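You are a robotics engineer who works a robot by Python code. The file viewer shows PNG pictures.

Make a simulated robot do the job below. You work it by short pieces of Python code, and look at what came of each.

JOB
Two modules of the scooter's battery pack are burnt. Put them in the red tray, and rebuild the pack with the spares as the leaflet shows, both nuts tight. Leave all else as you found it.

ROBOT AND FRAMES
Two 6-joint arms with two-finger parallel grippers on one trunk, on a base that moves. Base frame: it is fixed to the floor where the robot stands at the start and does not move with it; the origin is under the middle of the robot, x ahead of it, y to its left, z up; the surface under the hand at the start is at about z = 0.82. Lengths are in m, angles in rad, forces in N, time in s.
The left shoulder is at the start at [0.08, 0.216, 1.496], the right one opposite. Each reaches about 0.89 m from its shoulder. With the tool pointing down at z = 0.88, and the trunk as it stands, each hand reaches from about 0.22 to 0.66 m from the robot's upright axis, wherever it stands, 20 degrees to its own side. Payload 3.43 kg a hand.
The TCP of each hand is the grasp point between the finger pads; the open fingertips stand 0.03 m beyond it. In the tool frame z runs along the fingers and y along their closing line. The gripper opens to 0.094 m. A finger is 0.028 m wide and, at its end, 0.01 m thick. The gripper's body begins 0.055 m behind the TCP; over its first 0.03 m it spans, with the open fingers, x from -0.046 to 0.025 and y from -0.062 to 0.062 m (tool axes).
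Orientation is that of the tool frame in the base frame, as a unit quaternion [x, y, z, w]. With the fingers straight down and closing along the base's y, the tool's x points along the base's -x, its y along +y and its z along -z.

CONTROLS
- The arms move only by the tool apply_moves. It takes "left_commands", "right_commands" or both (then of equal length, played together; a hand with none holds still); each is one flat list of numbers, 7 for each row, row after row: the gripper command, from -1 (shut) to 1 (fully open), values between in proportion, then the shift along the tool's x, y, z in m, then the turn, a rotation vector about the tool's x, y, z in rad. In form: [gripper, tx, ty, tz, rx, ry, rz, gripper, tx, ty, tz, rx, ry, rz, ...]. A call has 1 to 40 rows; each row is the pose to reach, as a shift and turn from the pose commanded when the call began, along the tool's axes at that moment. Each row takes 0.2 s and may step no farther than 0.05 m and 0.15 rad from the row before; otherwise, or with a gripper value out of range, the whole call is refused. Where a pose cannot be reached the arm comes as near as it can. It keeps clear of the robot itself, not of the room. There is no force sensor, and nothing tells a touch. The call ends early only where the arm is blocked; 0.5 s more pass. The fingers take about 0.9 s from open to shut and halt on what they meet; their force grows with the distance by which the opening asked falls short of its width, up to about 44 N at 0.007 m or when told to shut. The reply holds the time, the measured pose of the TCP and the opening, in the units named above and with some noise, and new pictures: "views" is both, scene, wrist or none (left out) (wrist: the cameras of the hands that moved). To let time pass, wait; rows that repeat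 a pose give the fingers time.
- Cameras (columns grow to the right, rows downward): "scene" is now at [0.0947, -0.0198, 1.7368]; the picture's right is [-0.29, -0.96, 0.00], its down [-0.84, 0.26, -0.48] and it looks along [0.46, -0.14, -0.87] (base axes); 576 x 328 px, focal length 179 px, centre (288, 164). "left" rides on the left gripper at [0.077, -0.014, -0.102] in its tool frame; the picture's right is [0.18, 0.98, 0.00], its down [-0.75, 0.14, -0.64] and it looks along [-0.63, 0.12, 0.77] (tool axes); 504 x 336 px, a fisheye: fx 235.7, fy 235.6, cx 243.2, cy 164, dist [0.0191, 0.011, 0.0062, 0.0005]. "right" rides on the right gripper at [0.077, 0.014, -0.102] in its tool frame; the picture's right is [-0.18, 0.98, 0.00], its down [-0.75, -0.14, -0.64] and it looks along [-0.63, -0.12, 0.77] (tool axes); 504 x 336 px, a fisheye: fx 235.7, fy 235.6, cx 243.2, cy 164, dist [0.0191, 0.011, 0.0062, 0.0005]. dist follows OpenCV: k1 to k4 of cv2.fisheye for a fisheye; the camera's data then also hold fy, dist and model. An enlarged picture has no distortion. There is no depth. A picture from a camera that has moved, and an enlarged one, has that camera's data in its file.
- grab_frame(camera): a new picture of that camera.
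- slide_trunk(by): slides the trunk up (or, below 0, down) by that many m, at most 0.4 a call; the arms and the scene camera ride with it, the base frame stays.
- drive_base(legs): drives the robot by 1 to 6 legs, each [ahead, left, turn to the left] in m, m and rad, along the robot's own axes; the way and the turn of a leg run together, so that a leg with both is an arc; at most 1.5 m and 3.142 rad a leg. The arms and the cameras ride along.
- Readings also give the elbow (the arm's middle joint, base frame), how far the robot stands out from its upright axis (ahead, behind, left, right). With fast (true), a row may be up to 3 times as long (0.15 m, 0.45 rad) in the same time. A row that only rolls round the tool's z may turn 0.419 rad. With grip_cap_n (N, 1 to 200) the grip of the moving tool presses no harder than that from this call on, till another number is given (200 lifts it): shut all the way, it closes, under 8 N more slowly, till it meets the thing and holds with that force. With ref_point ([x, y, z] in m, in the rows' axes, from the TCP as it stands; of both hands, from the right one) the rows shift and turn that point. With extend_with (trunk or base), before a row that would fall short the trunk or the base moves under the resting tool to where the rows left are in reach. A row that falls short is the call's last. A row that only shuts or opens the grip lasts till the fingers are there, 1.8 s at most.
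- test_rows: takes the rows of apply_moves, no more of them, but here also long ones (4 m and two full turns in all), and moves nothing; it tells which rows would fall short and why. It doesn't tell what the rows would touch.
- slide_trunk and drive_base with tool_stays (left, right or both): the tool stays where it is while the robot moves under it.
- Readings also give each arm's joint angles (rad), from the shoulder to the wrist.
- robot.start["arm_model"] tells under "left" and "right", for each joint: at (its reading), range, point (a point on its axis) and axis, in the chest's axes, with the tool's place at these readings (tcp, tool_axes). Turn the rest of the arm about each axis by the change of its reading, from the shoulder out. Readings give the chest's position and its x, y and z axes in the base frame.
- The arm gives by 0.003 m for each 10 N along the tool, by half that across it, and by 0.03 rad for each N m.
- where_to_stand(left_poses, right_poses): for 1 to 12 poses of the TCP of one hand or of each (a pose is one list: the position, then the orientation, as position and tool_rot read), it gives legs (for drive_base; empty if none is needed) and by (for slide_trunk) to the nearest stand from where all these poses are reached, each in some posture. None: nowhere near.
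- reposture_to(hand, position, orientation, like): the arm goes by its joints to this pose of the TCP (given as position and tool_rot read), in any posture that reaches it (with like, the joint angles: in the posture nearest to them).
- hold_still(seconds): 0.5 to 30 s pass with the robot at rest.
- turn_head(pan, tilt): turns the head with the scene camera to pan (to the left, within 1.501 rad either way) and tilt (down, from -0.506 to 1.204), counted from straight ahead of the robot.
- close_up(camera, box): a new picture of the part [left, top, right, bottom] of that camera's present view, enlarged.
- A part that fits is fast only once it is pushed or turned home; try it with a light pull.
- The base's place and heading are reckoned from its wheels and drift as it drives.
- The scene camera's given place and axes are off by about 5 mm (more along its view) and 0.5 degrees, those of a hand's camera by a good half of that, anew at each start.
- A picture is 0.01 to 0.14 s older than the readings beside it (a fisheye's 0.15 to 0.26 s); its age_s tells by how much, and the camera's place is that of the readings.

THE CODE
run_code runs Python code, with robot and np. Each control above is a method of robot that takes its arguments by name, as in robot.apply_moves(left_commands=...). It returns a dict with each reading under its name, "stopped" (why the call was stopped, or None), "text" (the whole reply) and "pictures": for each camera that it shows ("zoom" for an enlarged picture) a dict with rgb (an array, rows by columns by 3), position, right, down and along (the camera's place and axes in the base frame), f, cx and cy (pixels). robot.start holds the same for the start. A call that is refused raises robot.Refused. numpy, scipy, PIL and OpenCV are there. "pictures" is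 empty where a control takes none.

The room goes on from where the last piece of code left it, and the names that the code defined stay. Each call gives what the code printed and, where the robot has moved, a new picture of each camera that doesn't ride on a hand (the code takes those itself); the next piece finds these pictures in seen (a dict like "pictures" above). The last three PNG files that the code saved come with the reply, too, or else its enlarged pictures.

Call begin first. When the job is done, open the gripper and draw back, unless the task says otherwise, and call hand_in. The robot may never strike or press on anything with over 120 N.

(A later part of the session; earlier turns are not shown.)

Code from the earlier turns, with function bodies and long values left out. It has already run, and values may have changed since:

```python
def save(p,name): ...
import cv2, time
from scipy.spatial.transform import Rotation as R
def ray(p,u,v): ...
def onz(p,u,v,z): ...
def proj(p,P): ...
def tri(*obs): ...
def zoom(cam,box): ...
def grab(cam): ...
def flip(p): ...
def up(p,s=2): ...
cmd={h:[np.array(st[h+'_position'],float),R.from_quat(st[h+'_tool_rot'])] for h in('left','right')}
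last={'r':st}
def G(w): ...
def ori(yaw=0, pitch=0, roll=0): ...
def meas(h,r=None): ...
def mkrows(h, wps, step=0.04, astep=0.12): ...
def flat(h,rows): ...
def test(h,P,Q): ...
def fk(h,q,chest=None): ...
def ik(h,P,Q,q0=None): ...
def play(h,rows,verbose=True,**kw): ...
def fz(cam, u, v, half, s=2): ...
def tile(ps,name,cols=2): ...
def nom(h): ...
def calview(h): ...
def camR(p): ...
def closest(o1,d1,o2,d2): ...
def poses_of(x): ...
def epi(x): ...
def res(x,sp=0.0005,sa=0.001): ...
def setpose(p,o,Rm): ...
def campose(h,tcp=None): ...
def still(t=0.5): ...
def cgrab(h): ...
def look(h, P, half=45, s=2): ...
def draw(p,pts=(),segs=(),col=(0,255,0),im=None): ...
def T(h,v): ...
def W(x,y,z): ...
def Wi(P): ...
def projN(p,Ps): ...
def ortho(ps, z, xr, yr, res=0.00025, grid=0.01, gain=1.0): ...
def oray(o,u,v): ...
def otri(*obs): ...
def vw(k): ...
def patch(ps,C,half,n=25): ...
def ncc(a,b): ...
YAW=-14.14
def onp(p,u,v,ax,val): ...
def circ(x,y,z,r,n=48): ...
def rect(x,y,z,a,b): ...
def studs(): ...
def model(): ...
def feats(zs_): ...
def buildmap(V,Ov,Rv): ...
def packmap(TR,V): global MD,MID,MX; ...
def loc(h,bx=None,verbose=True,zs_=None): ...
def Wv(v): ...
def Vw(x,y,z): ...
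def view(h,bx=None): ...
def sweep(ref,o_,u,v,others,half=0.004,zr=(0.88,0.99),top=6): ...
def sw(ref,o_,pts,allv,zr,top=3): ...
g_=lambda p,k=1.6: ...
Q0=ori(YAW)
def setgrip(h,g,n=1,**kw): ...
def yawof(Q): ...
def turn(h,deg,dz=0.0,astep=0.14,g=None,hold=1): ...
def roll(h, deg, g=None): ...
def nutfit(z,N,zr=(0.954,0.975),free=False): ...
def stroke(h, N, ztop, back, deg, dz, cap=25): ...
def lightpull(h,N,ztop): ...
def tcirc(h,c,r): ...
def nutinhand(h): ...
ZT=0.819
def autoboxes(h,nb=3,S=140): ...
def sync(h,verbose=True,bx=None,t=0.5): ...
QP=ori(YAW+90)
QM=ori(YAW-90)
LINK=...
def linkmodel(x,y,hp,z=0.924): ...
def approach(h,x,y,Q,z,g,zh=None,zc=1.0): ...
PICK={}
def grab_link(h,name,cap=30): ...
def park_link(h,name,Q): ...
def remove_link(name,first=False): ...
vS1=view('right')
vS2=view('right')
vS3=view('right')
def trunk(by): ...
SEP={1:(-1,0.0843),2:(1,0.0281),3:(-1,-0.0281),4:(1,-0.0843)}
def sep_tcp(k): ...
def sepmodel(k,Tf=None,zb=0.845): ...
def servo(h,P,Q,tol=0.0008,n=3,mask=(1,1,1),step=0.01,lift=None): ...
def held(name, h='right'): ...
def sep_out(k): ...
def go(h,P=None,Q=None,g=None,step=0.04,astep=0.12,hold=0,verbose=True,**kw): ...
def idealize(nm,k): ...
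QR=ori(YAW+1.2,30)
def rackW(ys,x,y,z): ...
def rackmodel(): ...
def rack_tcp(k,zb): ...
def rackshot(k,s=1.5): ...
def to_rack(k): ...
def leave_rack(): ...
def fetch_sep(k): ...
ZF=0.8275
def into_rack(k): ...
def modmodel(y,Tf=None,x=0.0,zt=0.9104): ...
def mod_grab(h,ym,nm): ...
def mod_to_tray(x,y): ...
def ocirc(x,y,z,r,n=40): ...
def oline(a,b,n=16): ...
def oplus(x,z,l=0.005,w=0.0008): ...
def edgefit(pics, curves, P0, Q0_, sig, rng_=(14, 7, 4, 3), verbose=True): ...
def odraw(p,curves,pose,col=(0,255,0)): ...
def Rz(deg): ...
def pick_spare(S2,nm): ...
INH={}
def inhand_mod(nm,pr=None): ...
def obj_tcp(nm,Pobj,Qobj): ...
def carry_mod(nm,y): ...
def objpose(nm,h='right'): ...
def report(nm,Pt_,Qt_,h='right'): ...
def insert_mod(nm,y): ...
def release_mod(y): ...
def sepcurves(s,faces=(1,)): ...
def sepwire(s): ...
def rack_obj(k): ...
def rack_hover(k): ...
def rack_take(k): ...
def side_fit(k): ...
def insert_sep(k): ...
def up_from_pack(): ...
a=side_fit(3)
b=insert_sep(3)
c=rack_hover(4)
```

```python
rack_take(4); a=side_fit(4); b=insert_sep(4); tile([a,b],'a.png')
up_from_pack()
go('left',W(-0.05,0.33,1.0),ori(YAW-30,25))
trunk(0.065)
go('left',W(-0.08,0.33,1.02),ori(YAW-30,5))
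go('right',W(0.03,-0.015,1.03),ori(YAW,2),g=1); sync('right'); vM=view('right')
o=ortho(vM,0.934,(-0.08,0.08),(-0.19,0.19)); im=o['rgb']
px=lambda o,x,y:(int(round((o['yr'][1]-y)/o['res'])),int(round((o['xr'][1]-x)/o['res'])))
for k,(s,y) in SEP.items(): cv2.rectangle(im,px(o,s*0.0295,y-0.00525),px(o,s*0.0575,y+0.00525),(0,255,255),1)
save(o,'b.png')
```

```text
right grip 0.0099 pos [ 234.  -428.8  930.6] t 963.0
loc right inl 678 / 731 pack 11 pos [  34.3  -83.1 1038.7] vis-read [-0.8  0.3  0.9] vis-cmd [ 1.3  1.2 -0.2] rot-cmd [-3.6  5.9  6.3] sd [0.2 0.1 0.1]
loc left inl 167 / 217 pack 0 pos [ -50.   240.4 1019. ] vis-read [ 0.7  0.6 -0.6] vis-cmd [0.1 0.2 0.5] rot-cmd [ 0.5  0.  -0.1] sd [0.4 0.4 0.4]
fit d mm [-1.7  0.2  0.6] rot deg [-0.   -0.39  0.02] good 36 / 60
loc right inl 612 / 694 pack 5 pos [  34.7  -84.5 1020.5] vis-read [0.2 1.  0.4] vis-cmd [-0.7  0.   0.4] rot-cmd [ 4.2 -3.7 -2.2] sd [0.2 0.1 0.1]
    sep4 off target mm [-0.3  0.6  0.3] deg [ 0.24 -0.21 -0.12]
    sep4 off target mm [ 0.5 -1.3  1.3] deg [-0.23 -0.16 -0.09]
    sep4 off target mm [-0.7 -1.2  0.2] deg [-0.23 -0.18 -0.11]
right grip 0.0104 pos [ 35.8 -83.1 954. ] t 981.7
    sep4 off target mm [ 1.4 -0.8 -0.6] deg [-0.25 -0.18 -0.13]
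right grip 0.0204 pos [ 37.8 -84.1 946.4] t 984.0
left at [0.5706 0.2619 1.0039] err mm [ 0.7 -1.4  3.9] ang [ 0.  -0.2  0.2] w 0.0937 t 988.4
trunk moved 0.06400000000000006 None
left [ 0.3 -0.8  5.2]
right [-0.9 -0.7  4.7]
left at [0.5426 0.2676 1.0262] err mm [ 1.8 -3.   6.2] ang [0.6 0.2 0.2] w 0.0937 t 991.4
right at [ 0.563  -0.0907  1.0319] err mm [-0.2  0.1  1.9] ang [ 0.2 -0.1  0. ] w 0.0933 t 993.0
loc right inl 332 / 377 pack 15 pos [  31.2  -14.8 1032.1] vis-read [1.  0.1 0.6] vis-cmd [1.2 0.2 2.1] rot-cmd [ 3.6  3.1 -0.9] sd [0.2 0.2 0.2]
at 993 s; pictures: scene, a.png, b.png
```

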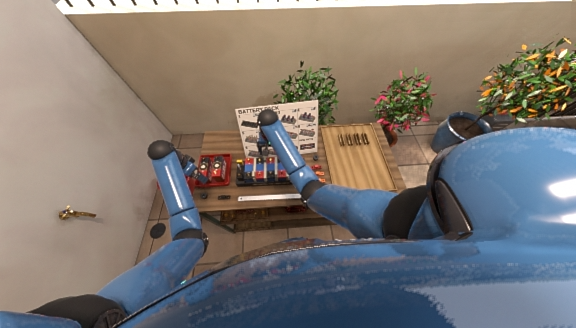

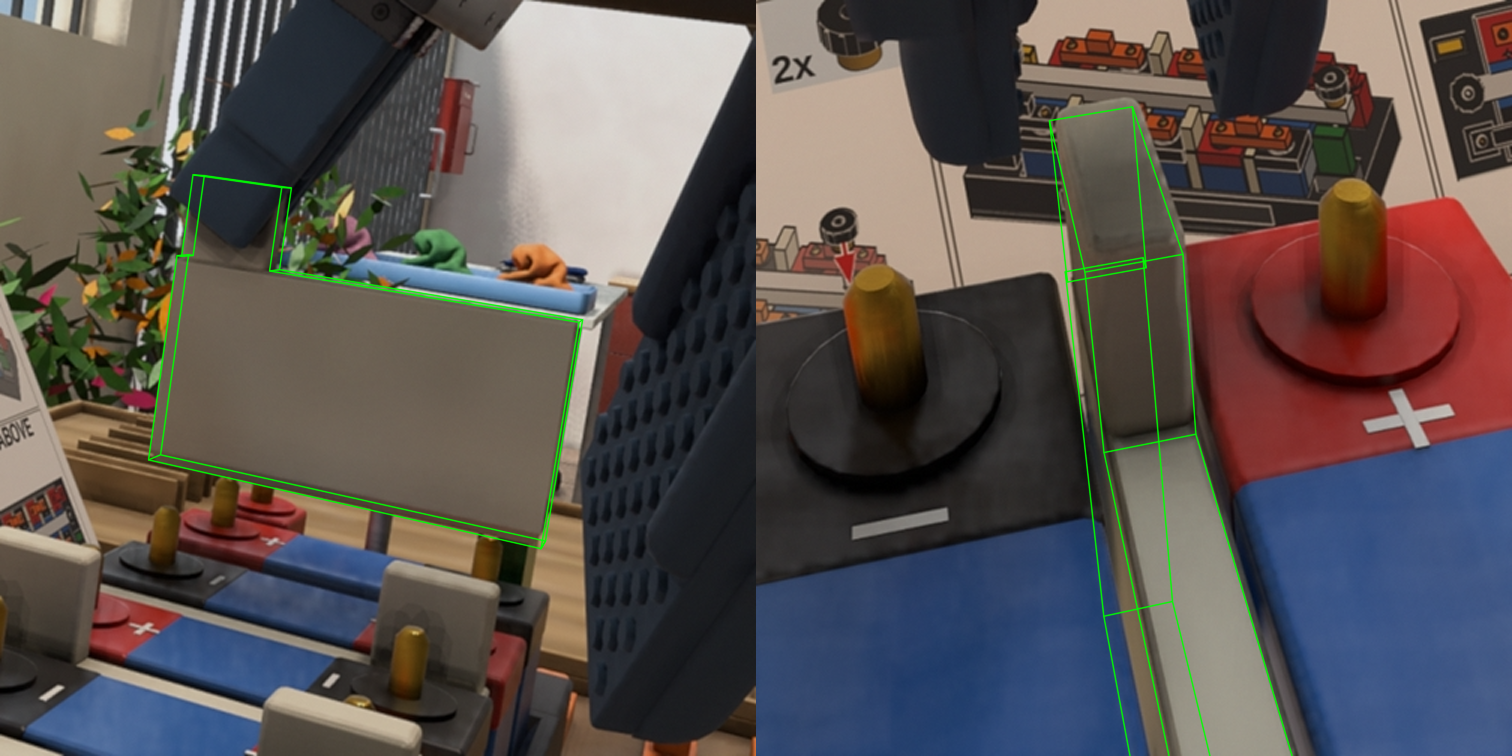

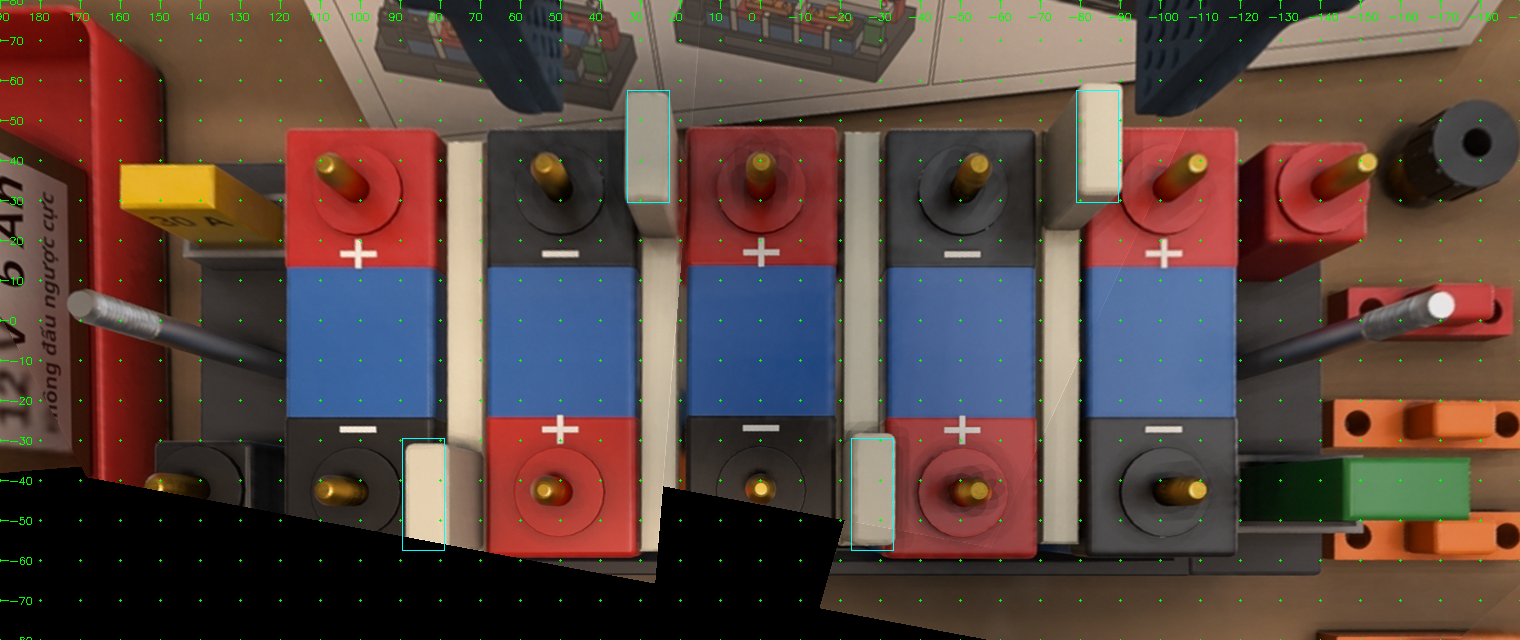

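```python
go('right',W(-0.06,0.03,1.02),ori(YAW-25,12)); sync('right'); vN=view('right')
go('right',W(-0.03,-0.07,1.03),ori(YAW+35,8)); sync('right'); vO=view('right')
oM=ortho(vM,0.934,(-0.08,0.08),(-0.19,0.19),grid=0)
def tabs(ref,o_,oth):
    for k,(s,y) in SEP.items():
        for xx in(0.0305,0.0565):
            u,v=px(o_,s*xx,y); C,sc=sweep(ref,o_,u,v,oth,0.0065,(0.925,0.945),2); print(k,xx,np.round(Wi(C)*1000,1),sc)
TABC=[oline([sx*0.0135,-0.003,0],[sx*0.0135,0.003,0],6) for sx in(-1,1)]+[oline([-0.011,sy*0.0048,0],[0.011,sy*0.0048,0],12) for sy in(-1,1)]
for ref,oth in((vS1,[vS2,vS3]),(vM,[vN,vO])):
    o_=ortho(ref,0.934,(-0.08,0.08),(-0.19,0.19),grid=0); print('--'); tabs(ref,o_,oth)
```

```text
right at [ 0.4842 -0.0244  1.0211] err mm [-2.7  0.8  1.1] ang [-0.3 -0.2 -0. ] w 0.0933 t 994.8
loc right inl 307 / 370 pack 18 pos [ -62.2   30.9 1020.9] vis-read [ 0.6  0.8 -0.4] vis-cmd [-2.2  0.9  0.9] rot-cmd [-3.3 -3.2  0.1] sd [0.2 0.2 0.3]
right at [ 0.4902 -0.1315  1.0288] err mm [-1.4 -2.  -1.2] ang [ 0.5 -0.1 -0. ] w 0.0933 t 997.6
loc right inl 463 / 523 pack 24 pos [ -30.1  -71.3 1029.4] vis-read [0.7 0.6 0.6] vis-cmd [-0.1 -1.3 -0.6] rot-cmd [ 6.7  0.8 -2. ] sd [0.2 0.2 0.2]
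--
1 0.0305 [-30.4  84.4 933.8] 0.75
1 0.0565 [-56.9  82.2 937. ] 0.77
2 0.0305 [ 27.4  26.1 939. ] 0.46
2 0.0565 [ 50.9  25.2 941.4] 0.26
3 0.0305 [-30.4 -28.  933.8] 0.46
3 0.0565 [-56.5 -28.  934.2] 0.88
4 0.0305 [ 34.3 -85.7 927.8] 0.63
4 0.0565 [ 59.4 -85.1 930.2] 0.28
--
1 0.0305 [-30.4  84.5 933.4] 0.54
1 0.0565 [-56.8  88.  925. ] 0.0
2 0.0305 [ 31.1  28.2 932.6] 0.9
2 0.0565 [ 57.   28.1 933. ] 0.82
3 0.0305 [-30.5 -28.  933.8] 0.72
3 0.0565 [-56.8 -29.3 925. ] 0.47
4 0.0305 [ 30.7 -84.5 933.4] 0.91
4 0.0565 [ 56.6 -84.3 933.8] 0.71
at 998 s; pictures: scene, 1778_zoom.png, 1779_zoom.png, 1780_zoom.png
```

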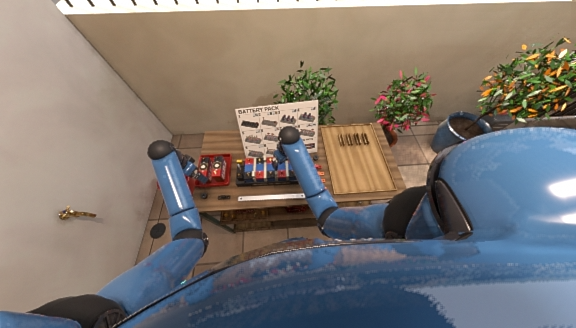

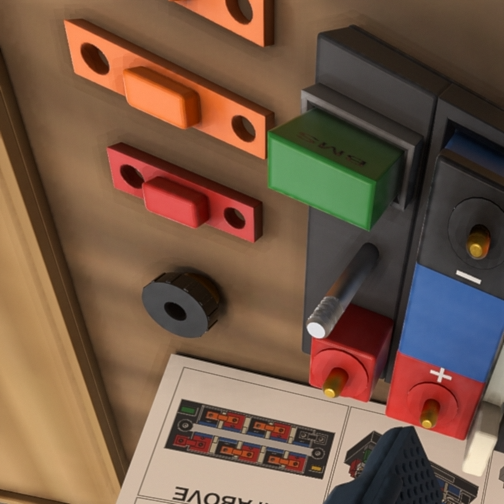

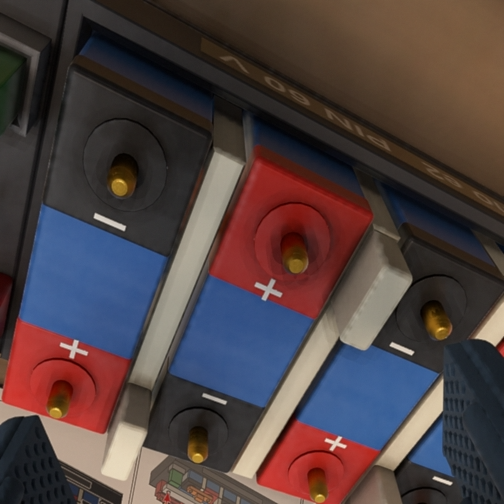

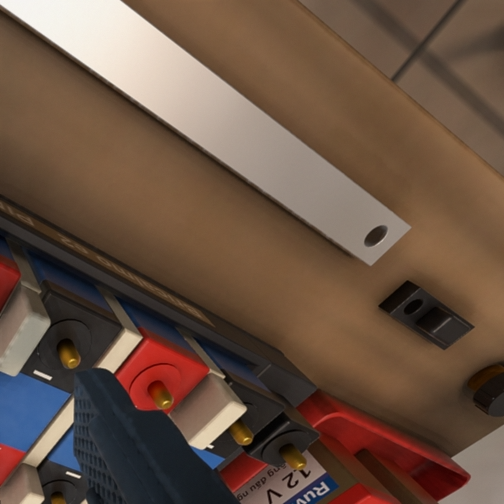

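```python
def nudge_sep(k,dx):
    s,y=SEP[k]; P=W(s*0.0435+dx,y,0.9475)
    go('right',P+[0,0,0.05],Q0,g=G(0.02),verbose=False)
    servo('right',P+[0,0,0.025],Q0,0.0012,2,(1,1,0)); go('right',P,Q0,step=0.008,verbose=False); sync('right',False)
    setgrip('right',-1,grip_cap_n=20); sync('right',False); p0=Wi(cmd['right'][0]); tg=W(p0[0]-dx,y,p0[2]+0.0008)
    for i in range(6):
        go('right',tg,Q0,verbose=False); still(); tcp,n_=loc('right',autoboxes('right'),False); e=Wv(tcp[0]-tg); print(k,i,np.round(e*1000,1),n_)
        if abs(e[0])<0.0005 and abs(e[1])<0.0009 and e[2]<0.001: break
        cmd['right'][0]=cmd['right'][0]+0.6*(tcp[0]-cmd['right'][0])
    setgrip('right',G(0.02),grip_cap_n=200)
    go('right',cmd['right'][0]+[0,0,0.05],step=0.012,verbose=False)
nudge_sep(4,0.0018); nudge_sep(3,0.0012); nudge_sep(1,-0.0013)
go('right',W(0.015,-0.015,1.03),ori(YAW,2),g=1); sync('right'); vM=view('right')
o=ortho(vM,0.934,(-0.08,0.08),(-0.19,0.19)); im=o['rgb']
for k,(s,y) in SEP.items(): cv2.rectangle(im,px(o,s*0.0295,y-0.00525),px(o,s*0.0575,y+0.00525),(0,255,255),1)
save(o,'b.png')
```

```text
loc right inl 349 / 412 pack 10 pos [ 45.4 -84.9 972.3] vis-read [ 0.1 -0.6 -1.3] vis-cmd [ 0.1 -0.6 -0.2] rot-cmd [-2.7  0.8 -0.3] sd [0.1 0.1 0.1]
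right grip 0.0102 pos [ 43.4 -85.1 949.4] t 1003.9
4 0 [ 0.6  0.7 -0.7] 220
4 1 [-0.3  0.1 -0.8] 230
right grip 0.0199 pos [ 43.8 -85.3 950.2] t 1007.4
loc right inl 17 / 39 pack 17 pos [-40.7 -26.5 972.9] vis-read [ 1.3 -0.3 -0.6] vis-cmd [1.6 1.6 0.4] rot-cmd [ 4.5 -1.4  0.9] sd [0.3 0.3 0.3]
loc right inl 24 / 50 pack 24 pos [-41.2 -27.8 971.9] vis-read [ 0.9  0.7 -0.2] vis-cmd [ 1.1  0.3 -0.6] rot-cmd [-5.7 -0.5 -0.8] sd [0.3 0.2 0.3]
right grip 0.0103 pos [-43.9 -28.7 949.1] t 1015.5
3 0 [ 0.4 -0.4 -0.3] 15
right grip 0.0199 pos [-45.5 -29.2 949.5] t 1017.9
loc right inl 14 / 28 pack 3 pos [-44.9  85.1 971.7] vis-read [1.5 0.9 0.3] vis-cmd [-0.1  0.8 -0.8] rot-cmd [ 3.4  4.2 10.2] sd [0.5 0.6 0.6]
right grip 0.01 pos [-45.4  82.6 949.1] t 1025.0
1 0 [-1.1 -0.   0.3] 12
1 1 [-0.4 -0.5 -0.6] 21
right grip 0.0199 pos [-43.7  83.8 948.4] t 1028.5
right at [ 0.5461 -0.0861  1.0305] err mm [-2.5  1.   0.5] ang [-0.4  0.1  0.1] w 0.0939 t 1031.2
loc right inl 298 / 339 pack 31 pos [  13.9  -14.3 1029.7] vis-read [ 1.6  0.5 -0.6] vis-cmd [-1.1  0.7 -0.3] rot-cmd [-8.3  0.4  0.5] sd [0.2 0.2 0.2]
at 1032 s; pictures: scene, b.png
```

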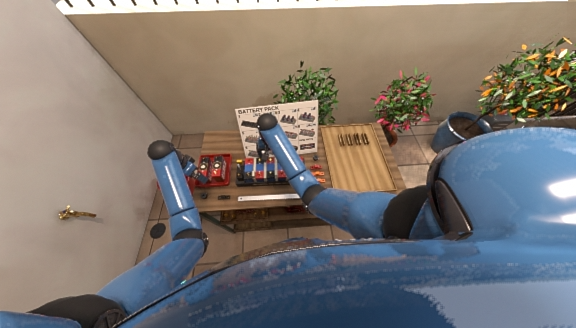

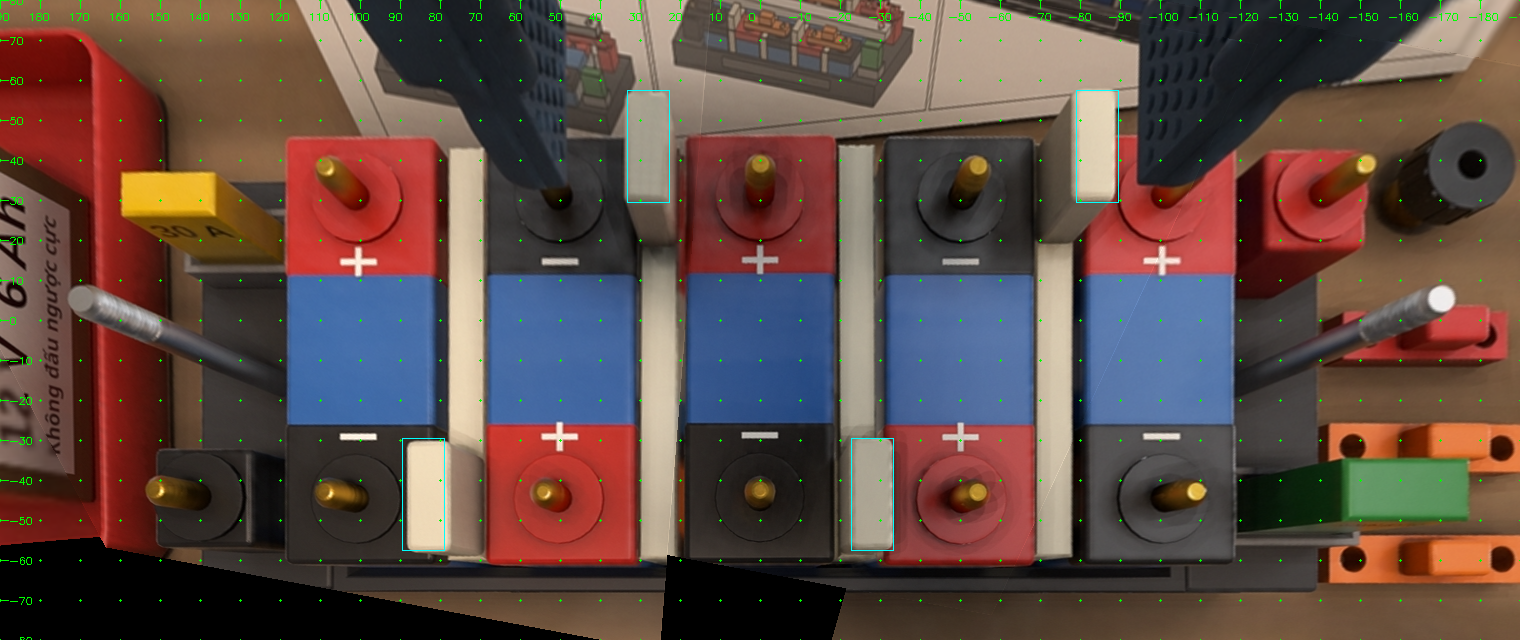

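```python
def linkcurves(hp,near=-1,full=True):
    e=hp+0.009
    o=[ocirc(0,near*hp,0,0.005,28),oline([-0.0075,near*e,0],[0.0075,near*e,0],8)]+[oline([s*0.00875,near*(e-0.001),0],[s*0.00875,near*0.017,0],8) for s in(-1,1)]
    if full: o+=[ocirc(0,-near*hp,0,0.005,28),oline([-0.0075,-near*e,0],[0.0075,-near*e,0],8)]
    return o
def take_link(h,name):
    Q=QP if h=='right' else QM; near=-1 if h=='right' else 1; hp=LINK[name][2]
    P=PICK[name]['place'][0]; x,y=Wi(P)[:2]; zt=ZT+0.0122
    go(h,W(x,y,0.99),Q,g=G(0.026),verbose=False,grip_cap_n=200)
    go(h,W(x,y,zt+0.056),Q,step=0.025,verbose=False); sync(h,False)
    z=look(h,W(x,y,zt),55,1.5); cv=linkcurves(hp,near)
    ps=edgefit(z,cv,W(x,y,zt),Rz(0),[.004,.004,.001,.001,.001,.03],(40,24,14,7,4,3)); a=odraw(z,cv,ps)
    Qg=ori(yawof(ps[1]*Rz(0).inv()*Q)); Pg=ps[0]+[0,0,0.0325]
    go(h,Pg,Qg,step=0.008,verbose=False); still()
    z=look(h,ps[0],55,1.5); ps2=edgefit(z,cv,ps[0],ps[1],[.002,.002,.001,.001,.001,.01],(24,14,7,4,3)); 
    d=Wv(meas(h)[0]-ps2[0])-[0,0,0.0325]; print('before grip',np.round(d*1000,1))
    if abs(d[2])>0.0014 or abs(d[0])>0.002 or abs(d[1])>0.002: go(h,cmd[h][0]-Vw(*d),Qg,verbose=False); still()
    setgrip(h,-1,grip_cap_n=30); w=last['r'][h+'_grip_width']; assert 0.0105<w<0.0145,w
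    go(h,cmd[h][0]+[0,0,0.025],step=0.006,verbose=False); still()
    INH[name]=(np.array([0,0,0.0325]),Q.inv()*Rz(0)); b=inhand_link(h,name); return a,b
def inhand_link(h,name):
    near=-1 if h=='right' else 1; cv=linkcurves(LINK[name][2],near,False); Pt,Qt=meas(h); Po,Qo=objpose(name,h)
    z=look(h,T(h,[0.015,0,0.035]),45,1.5); ps=edgefit(z,cv,Po,Qo,[.0006,.002,.001,.004,.002,.008],(24,14,7,4,3))
    INH[name]=(Qt.inv().apply(ps[0]-Pt),Qt.inv()*ps[1]); print(name,'in hand',np.round(INH[name][0]*1000,1)); return odraw(z,cv,ps)
go('right',W(-0.06,-0.15,1.0),ori(YAW+45))
a,b=take_link('right','B12'); tile([a,b],'a.png')
```

```text
right at [ 0.4414 -0.1992  0.9986] err mm [-1.5  0.5 -1.4] ang [ 0.3 -0.  -0. ] w 0.0939 t 1033.6
fit d mm [-0.2 -1.3 -1.1] rot deg [-0.01 -0.   -0.02] good 60 / 84
fit d mm [ 0.1 -0.2  0.8] rot deg [-0.01 -0.   -0.03] good 58 / 84
before grip [-0.8 -0.6  1.1]
right grip 0.0117 pos [-140.7 -259.1  865.2] t 1039.8
fit d mm [-0.1  0.2 -0.1] rot deg [-0.1  -0.01 -0.14] good 33 / 49
B12 in hand [-0.2  0.1 32.6]
at 1042 s; pictures: scene, a.png
```

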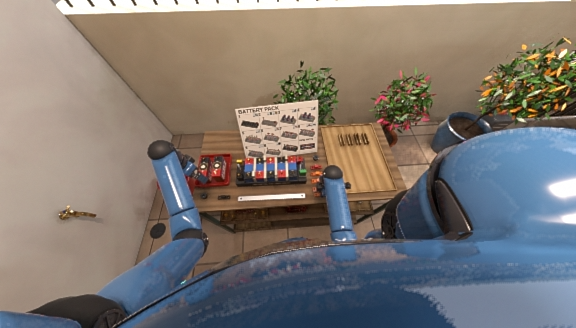

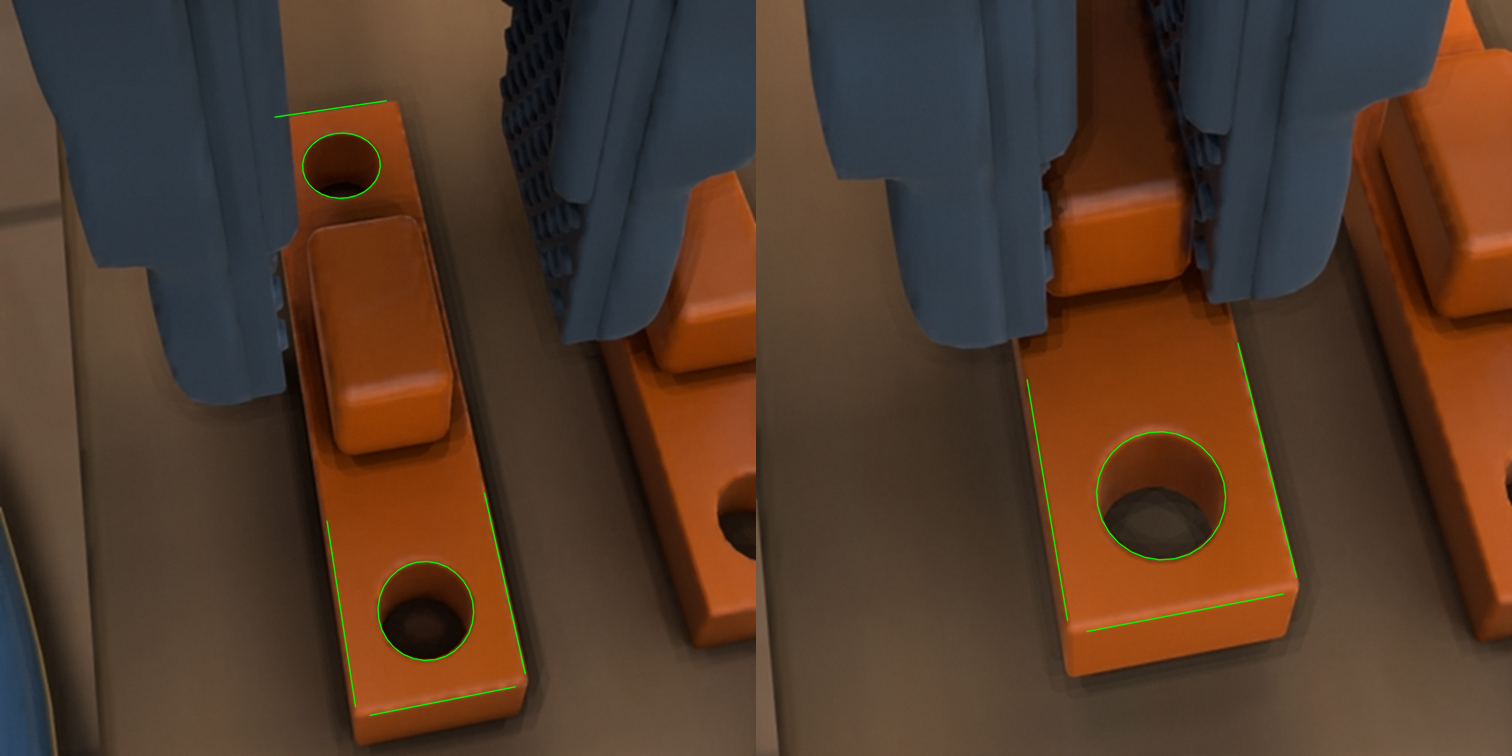

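```python
def put_link(h,name):
    x,y,hp=LINK[name]; Q=QP if h=='right' else QM; tgt=W(x,y,0.9242); near=-1 if h=='right' else 1
    P=cmd[h][0]; go(h,[P[0],P[1],1.003],Q,verbose=False)
    go(h,W(x,y,1.005),Q,step=0.035,verbose=False)
    Pt,Qt=obj_tcp(name,tgt+[0,0,0.03],Rz(0)); go(h,Pt,Qt,step=0.012,verbose=False); sync(h,False)
    Pt,Qt=obj_tcp(name,tgt+[0,0,0.0195],Rz(0))
    for i in range(5):
        go(h,Pt,Qt,step=0.006,verbose=False); still(); tcp,n_=loc(h,autoboxes(h),False); d=report(name,tgt+[0,0,0.0195],Rz(0),h)
        ok=np.abs(d[:2]).max()<0.9; a=0.8 if not ok else 0.5
        cmd[h][0]=cmd[h][0]+a*(tcp[0]-cmd[h][0]); cmd[h][1]=R.from_rotvec(0.4*(tcp[1]*cmd[h][1].inv()).as_rotvec())*cmd[h][1]
        if ok: break
    setgrip(h,-1,grip_cap_n=12)
    Pt,Qt=obj_tcp(name,tgt+[0,0,0.007],Rz(0)); go(h,Pt,Qt,step=0.002,verbose=False); still(); tcp,n_=loc(h,autoboxes(h),False); d=report(name,tgt+[0,0,0.007],Rz(0),h)
    cv=linkcurves(hp,near,False); a=odraw(look(h,T(h,[0.012,0,0.035]),50,1.5),cv,objpose(name,h))
    if d[2]>3: return a,None
    cmd[h][0]=cmd[h][0]+0.5*(tcp[0]-cmd[h][0])
    Pt,Qt=obj_tcp(name,tgt+[0,0,-0.002],Rz(0)); go(h,Pt,Qt,step=0.002,verbose=False); still(); loc(h,autoboxes(h),False); report(name,tgt,Rz(0),h)
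    setgrip(h,G(0.026),grip_cap_n=200)
    go(h,cmd[h][0]+[0,0,0.024],step=0.008,verbose=False); sync(h,False)
    z=look(h,W(x,y,0.924),55,1.5); cv=linkcurves(hp,near); ps=edgefit(z,cv,tgt,Rz(0),[.002,.002,.002,.001,.001,.03])
    b=draw(odraw(z,cv,ps),segs=model()[:12],col=(0,255,255))
    go(h,W(x,y,1.0),Q,verbose=False)
    return a,b
a,b=put_link('right','B12'); tile([a,b or a],'a.png')
```

```text
B12 off target mm [ 0.2 -0.5 -0.9] deg [-0.17 -0.05 -0.07]
right grip 0.0123 pos [ 42.2  83.1 975.4] t 1049.0
    B12 off target mm [-0.6 -0.3 -0.9] deg [-0.16  0.01 -0.03]
    B12 off target mm [ 0.2 -0.3  0.8] deg [-0.12 -0.16 -0.03]
right grip 0.026 pos [ 42.4  82.6 954.3] t 1053.7
fit d mm [ 0.3  0.1 -0.7] rot deg [-0.02 -0.   -0.72] good 41 / 84
at 1056 s; pictures: scene, a.png
```

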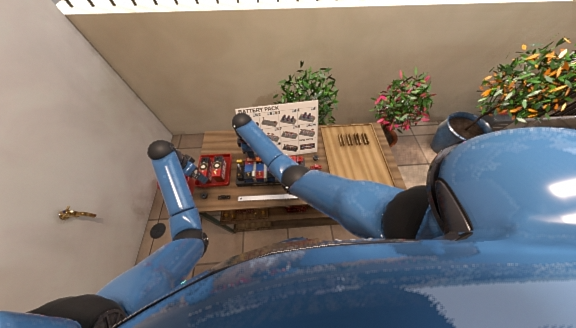

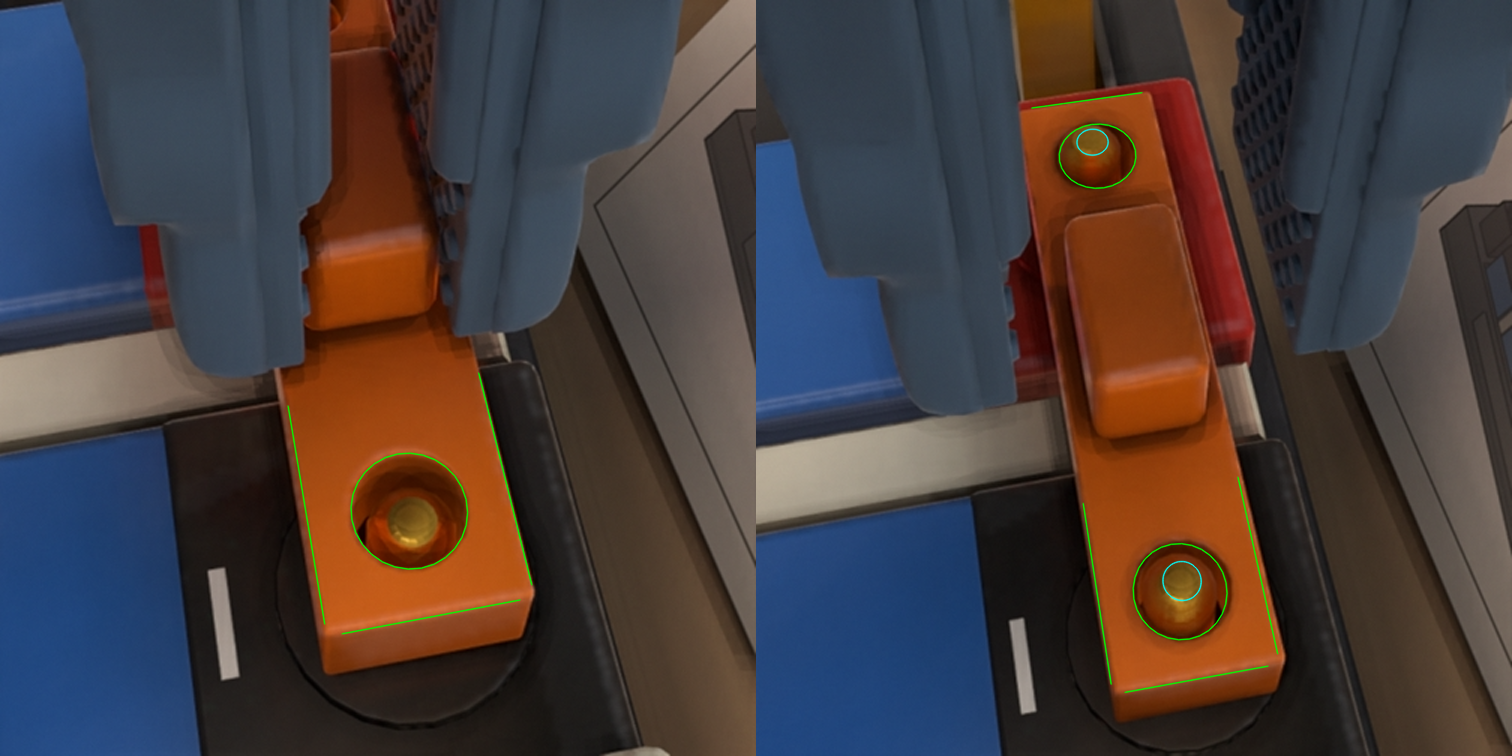

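```python
o=[]
for n_ in('B34','F23'):
    a,b=take_link('right',n_); c,d=put_link('right',n_); assert d is not None
    o+=[up(x,2/3) for x in(a,b,d)]
tile(o,'a.png',3)
```

```text
right at [ 0.3794 -0.2934  0.9852] err mm [-0.8 -0.9 -4.8] ang [ 0.1 -0.3  0.1] w 0.026 t 1059.0
right at [ 0.3817 -0.2919  0.8833] err mm [ 1.5  0.6 -3.9] ang [ 0.1 -0.3  0.1] w 0.026 t 1060.6
fit d mm [-3.7  0.9 -1. ] rot deg [-0.01 -0.    0.2 ] good 59 / 84
fit d mm [ 0.8 -0.9  1.6] rot deg [-0.01 -0.    0.16] good 59 / 84
before grip [0.5 0.5 0.5]
right grip 0.0117 pos [-100.3 -254.7  864.5] t 1063.5
fit d mm [ 0.  -0.9  0.6] rot deg [-0.09 -0.01 -0.28] good 32 / 49
B34 in hand [ 0.9 -0.  31.9]
    B34 off target mm [-0.  -0.1  0.6] deg [ 0.07 -0.13  0.32]
right grip 0.0123 pos [ 42.6 -26.7 976.6] t 1072.3
    B34 off target mm [0.5 0.6 0.8] deg [-0.29 -0.01  0.21]
    B34 off target mm [0.  0.5 0.4] deg [ 0.09 -0.14  0.22]
right grip 0.0261 pos [ 40.2 -27.3 955. ] t 1077.2
fit d mm [-0.2  0.6 -0.9] rot deg [-0.02 -0.    0.56] good 42 / 84
fit d mm [-0.3  0.7 -0.8] rot deg [-0.02 -0.    0.08] good 71 / 84
fit d mm [ 1.2 -0.5  0.4] rot deg [-0.01 -0.    0.14] good 64 / 84
before grip [-0.1  0.8 -1.2]
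right grip 0.0119 pos [ -55.1 -253.6  862.1] t 1086.1
fit d mm [ 0.  -0.9  1.1] rot deg [-0.07 -0.01  0.01] good 38 / 49
F23 in hand [ 0.9 -0.  31.4]
    F23 off target mm [ 0.5 -0.5 -0.1] deg [ 0.05 -0.03 -0.02]
right grip 0.0121 pos [-40.4  25.8 974.9] t 1094.5
    F23 off target mm [0.6 0.4 0.1] deg [0.08 0.1  0.05]
    F23 off target mm [-0.1  0.7 -0.5] deg [ 0.05  0.01 -0.02]
right grip 0.0262 pos [-41.6  28.9 954.4] t 1099.3
fit d mm [ 0.2  0.6 -0.6] rot deg [-0.02 -0.   -0.51] good 42 / 84
at 1101 s; pictures: scene, a.png
```

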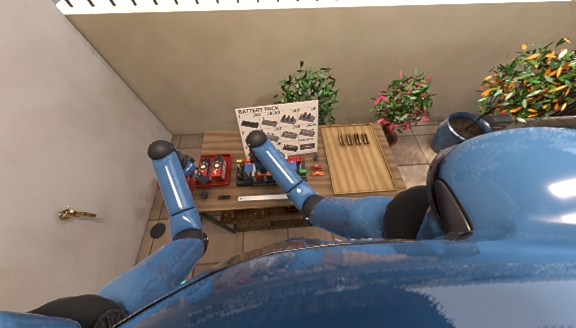

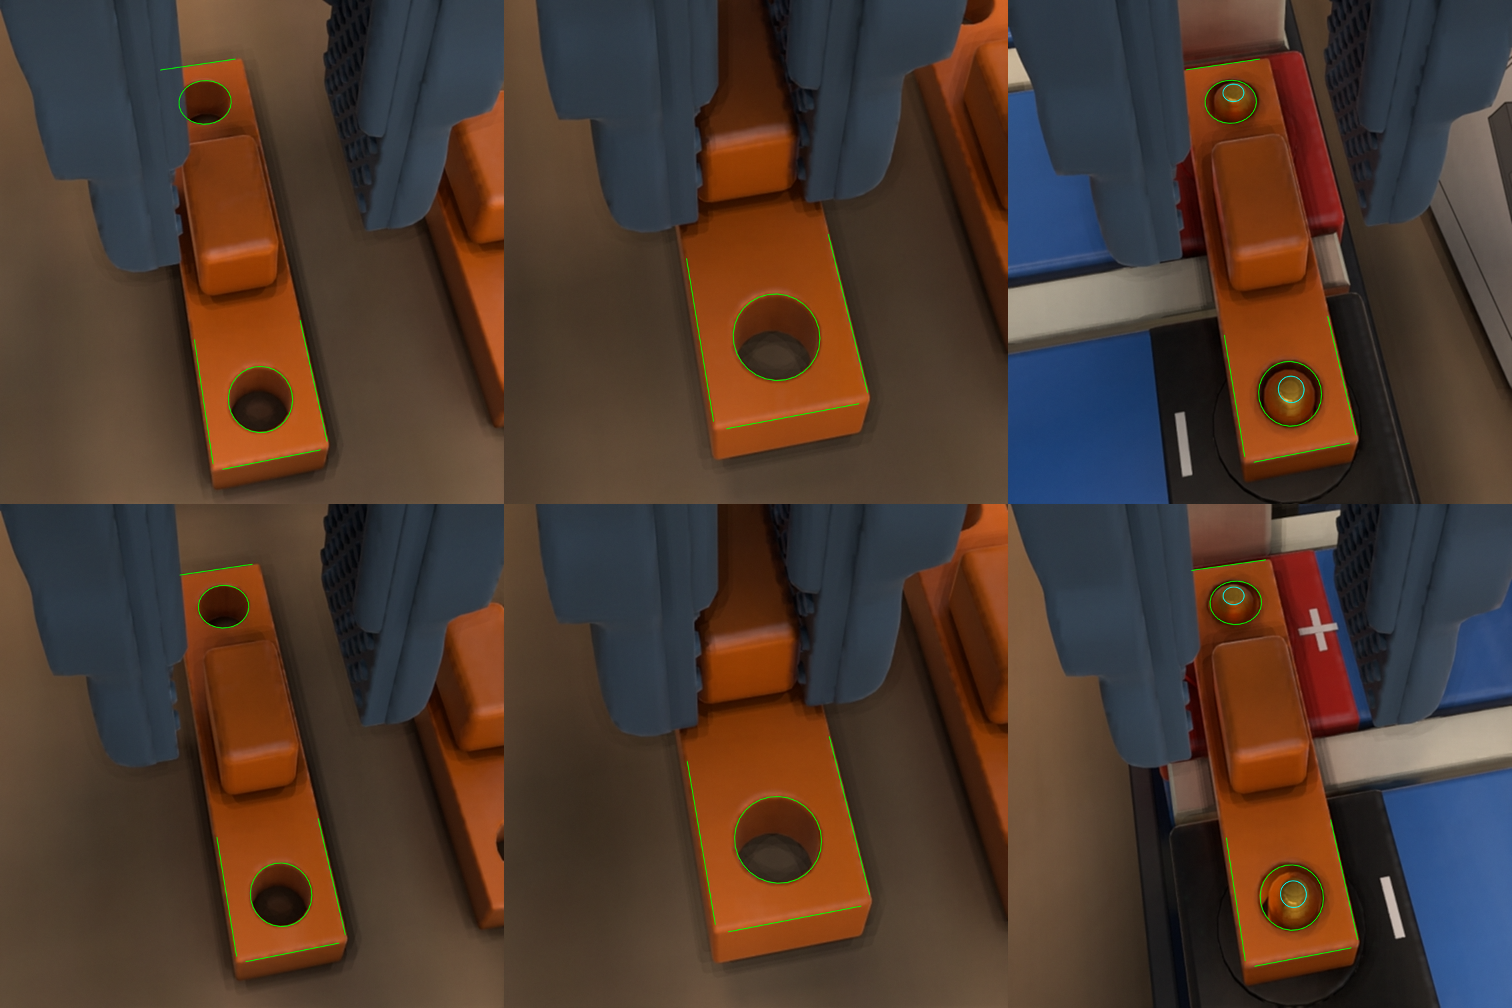

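```python
o=[]
LINK['red']=(0.042,-0.1344,0.0221); LINK['black']=(-0.042,0.1344,0.0221)
for n_ in('F45','red'):
    a,b=take_link('right',n_); c,d=put_link('right',n_); assert d is not None
    o+=[up(x,2/3) for x in(a,b,d)]
tile(o,'a.png',3)
```

```text
fit d mm [ 0.9  3.3 -0.7] rot deg [-0.02 -0.   -0.54] good 75 / 84
fit d mm [-0.8  1.3  1.5] rot deg [-0.01 -0.    0.17] good 60 / 84
before grip [-0.6  1.7  0.4]
right at [ 0.4622 -0.3078  0.865 ] err mm [-0.7  3.4  2. ] ang [-0.1  0.2  0. ] w 0.0122 t 1108.5
right grip 0.0122 pos [ -14.9 -250.1  865. ] t 1108.5
fit d mm [-0.1 -1.9  0.2] rot deg [-0.07 -0.01 -0.02] good 37 / 49
F45 in hand [ 1.9  0.1 32.3]
    F45 off target mm [ 0.3  0.4 -0.1] deg [ 0.32 -0.16  0.05]
right grip 0.012 pos [-42.6 -83.  976.2] t 1116.4
    F45 off target mm [0.5 0.3 0.6] deg [ 0.32 -0.14  0.05]
    F45 off target mm [-1.1  0.4 -0.2] deg [-0.05 -0.26  0.02]
right grip 0.0265 pos [-43.  -82.1 954.1] t 1121.2
fit d mm [-1.1  0.5 -0.7] rot deg [-0.02 -0.    0.03] good 44 / 84
fit d mm [ 0.9  1.1 -0.7] rot deg [-0.02 -0.    0.01] good 56 / 84
fit d mm [-0.5 -0.3  1. ] rot deg [-0.01 -0.   -0.07] good 54 / 84
before grip [-2.6  0.  -1.4]
right grip 0.0119 pos [  30.4 -254.8  863.7] t 1131.7
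fit d mm [-0.   1.2  1.2] rot deg [-0.11 -0.01  0.14] good 33 / 49
red in hand [-1.2  0.  31.3]
right at [ 0.5018 -0.3213  1.0009] err mm [-5.5  0.4 -2.1] ang [-0.2 -0.3  0. ] w 0.0118 t 1134.5
    red off target mm [0.4 0.9 1. ] deg [-0.07 -0.14  0.15]
    red off target mm [-0.5 -0.   0.5] deg [-0.08 -0.13  0.15]
right grip 0.0124 pos [  40.5 -136.8  975.1] t 1139.9
    red off target mm [-0.7 -1.5  0.6] deg [ 0.25  0.01 -0.17]
    red off target mm [-0.9 -0.9  0.6] deg [-0.09 -0.21 -0.3 ]
right grip 0.0263 pos [  38.6 -136.8  953.7] t 1144.7
fit d mm [-0.8 -0.9  0. ] rot deg [-0.02 -0.    0.1 ] good 50 / 84
at 1147 s; pictures: scene, a.png
```

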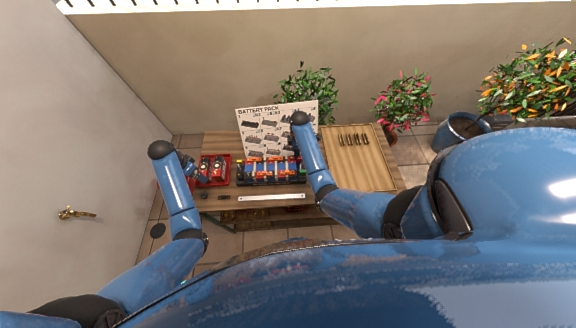

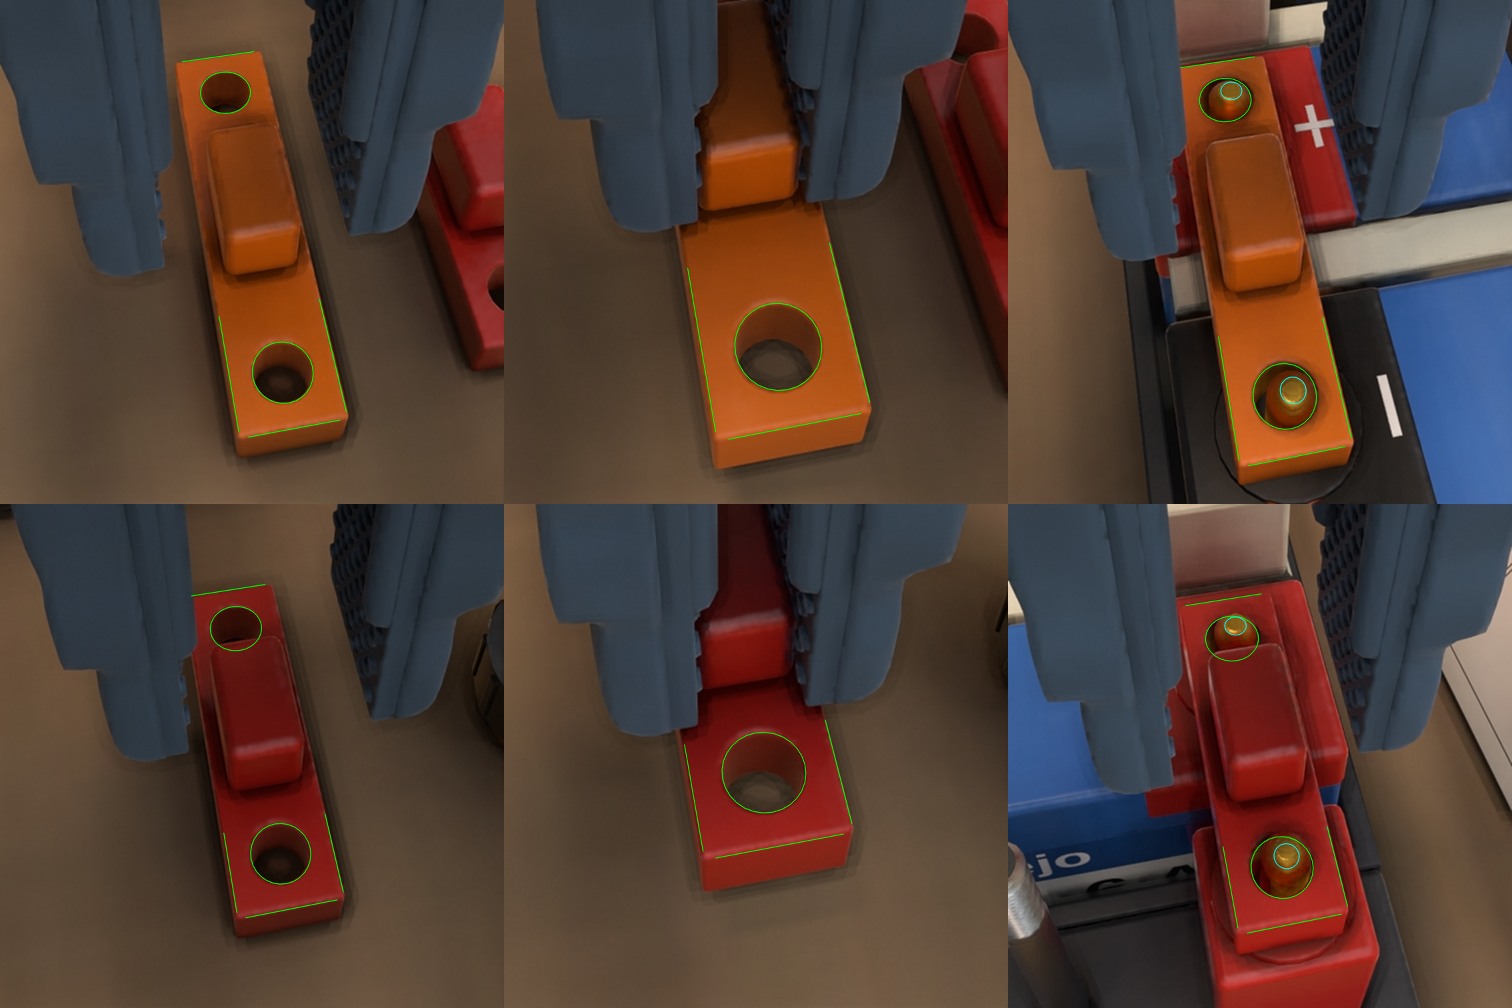

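```python
go('right',W(-0.05,-0.25,1.0),QP)
sync('left')
a,b=take_link('left','black'); c,d=put_link('left','black')
tile([up(x,2/3) for x in(a,b,d or c)],'a.png',3)
```

```text
right at [ 0.4272 -0.2991  1.0003] err mm [-1.   0.   0.3] ang [0.2 0.3 0. ] w 0.0263 t 1148.2
loc left inl 0 / 3 pack 0 pos [ -78.1  328.1 1025.3] vis-read [-0.   0.1 -0.1] vis-cmd [ 1.9 -1.9  5.3] rot-cmd [7.4 3.9 2.9] sd [0.9 1.  1. ]
fit d mm [ 1.  -0.1 -0.1] rot deg [ 0.01 -0.   -0.16] good 44 / 84
fit d mm [-0.1  0.3  0.4] rot deg [ 0.01 -0.   -0.44] good 40 / 84
before grip [0.7 1.3 1.6]
left grip 0.0119 pos [-124.4  249.4  864.4] t 1156.9
fit d mm [-0.   1.1  2. ] rot deg [ 0.07 -0.01 -0.05] good 26 / 49
black in hand [ 1.1 -0.  30.5]
left at [0.4771 0.2042 1.009 ] err mm [-0.9  2.1  6. ] ang [0.1 0.1 0. ] w 0.0119 t 1159.8
left at [0.5263 0.0731 1.0075] err mm [-3.5  1.4  2.5] ang [ 0.1 -0.1  0. ] w 0.0119 t 1161.3
    black off target mm [-1.2 -0.2  0.7] deg [ 0.   -0.06 -0.03]
    black off target mm [ 0.1 -0.1  0.4] deg [ 0.02 -0.07 -0.02]
left grip 0.0122 pos [-41.3 133.  975.2] t 1165.5
    black off target mm [ 0.7 -0.5  1.1] deg [-0.02  0.19 -0.19]
    black off target mm [ 0.7 -0.7  1.3] deg [ 0.05 -0.09 -0.05]
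left at [0.5284 0.067  0.954 ] err mm [-1.2 -3.7  1.3] ang [ 0.1 -0.1 -0. ] w 0.0263 t 1170.4
left grip 0.0263 pos [-42.3 129.5 954. ] t 1170.4
fit d mm [ 0.3 -0.4  0.8] rot deg [ 0.01 -0.    0.07] good 41 / 84
at 1172 s; pictures: scene, a.png
```

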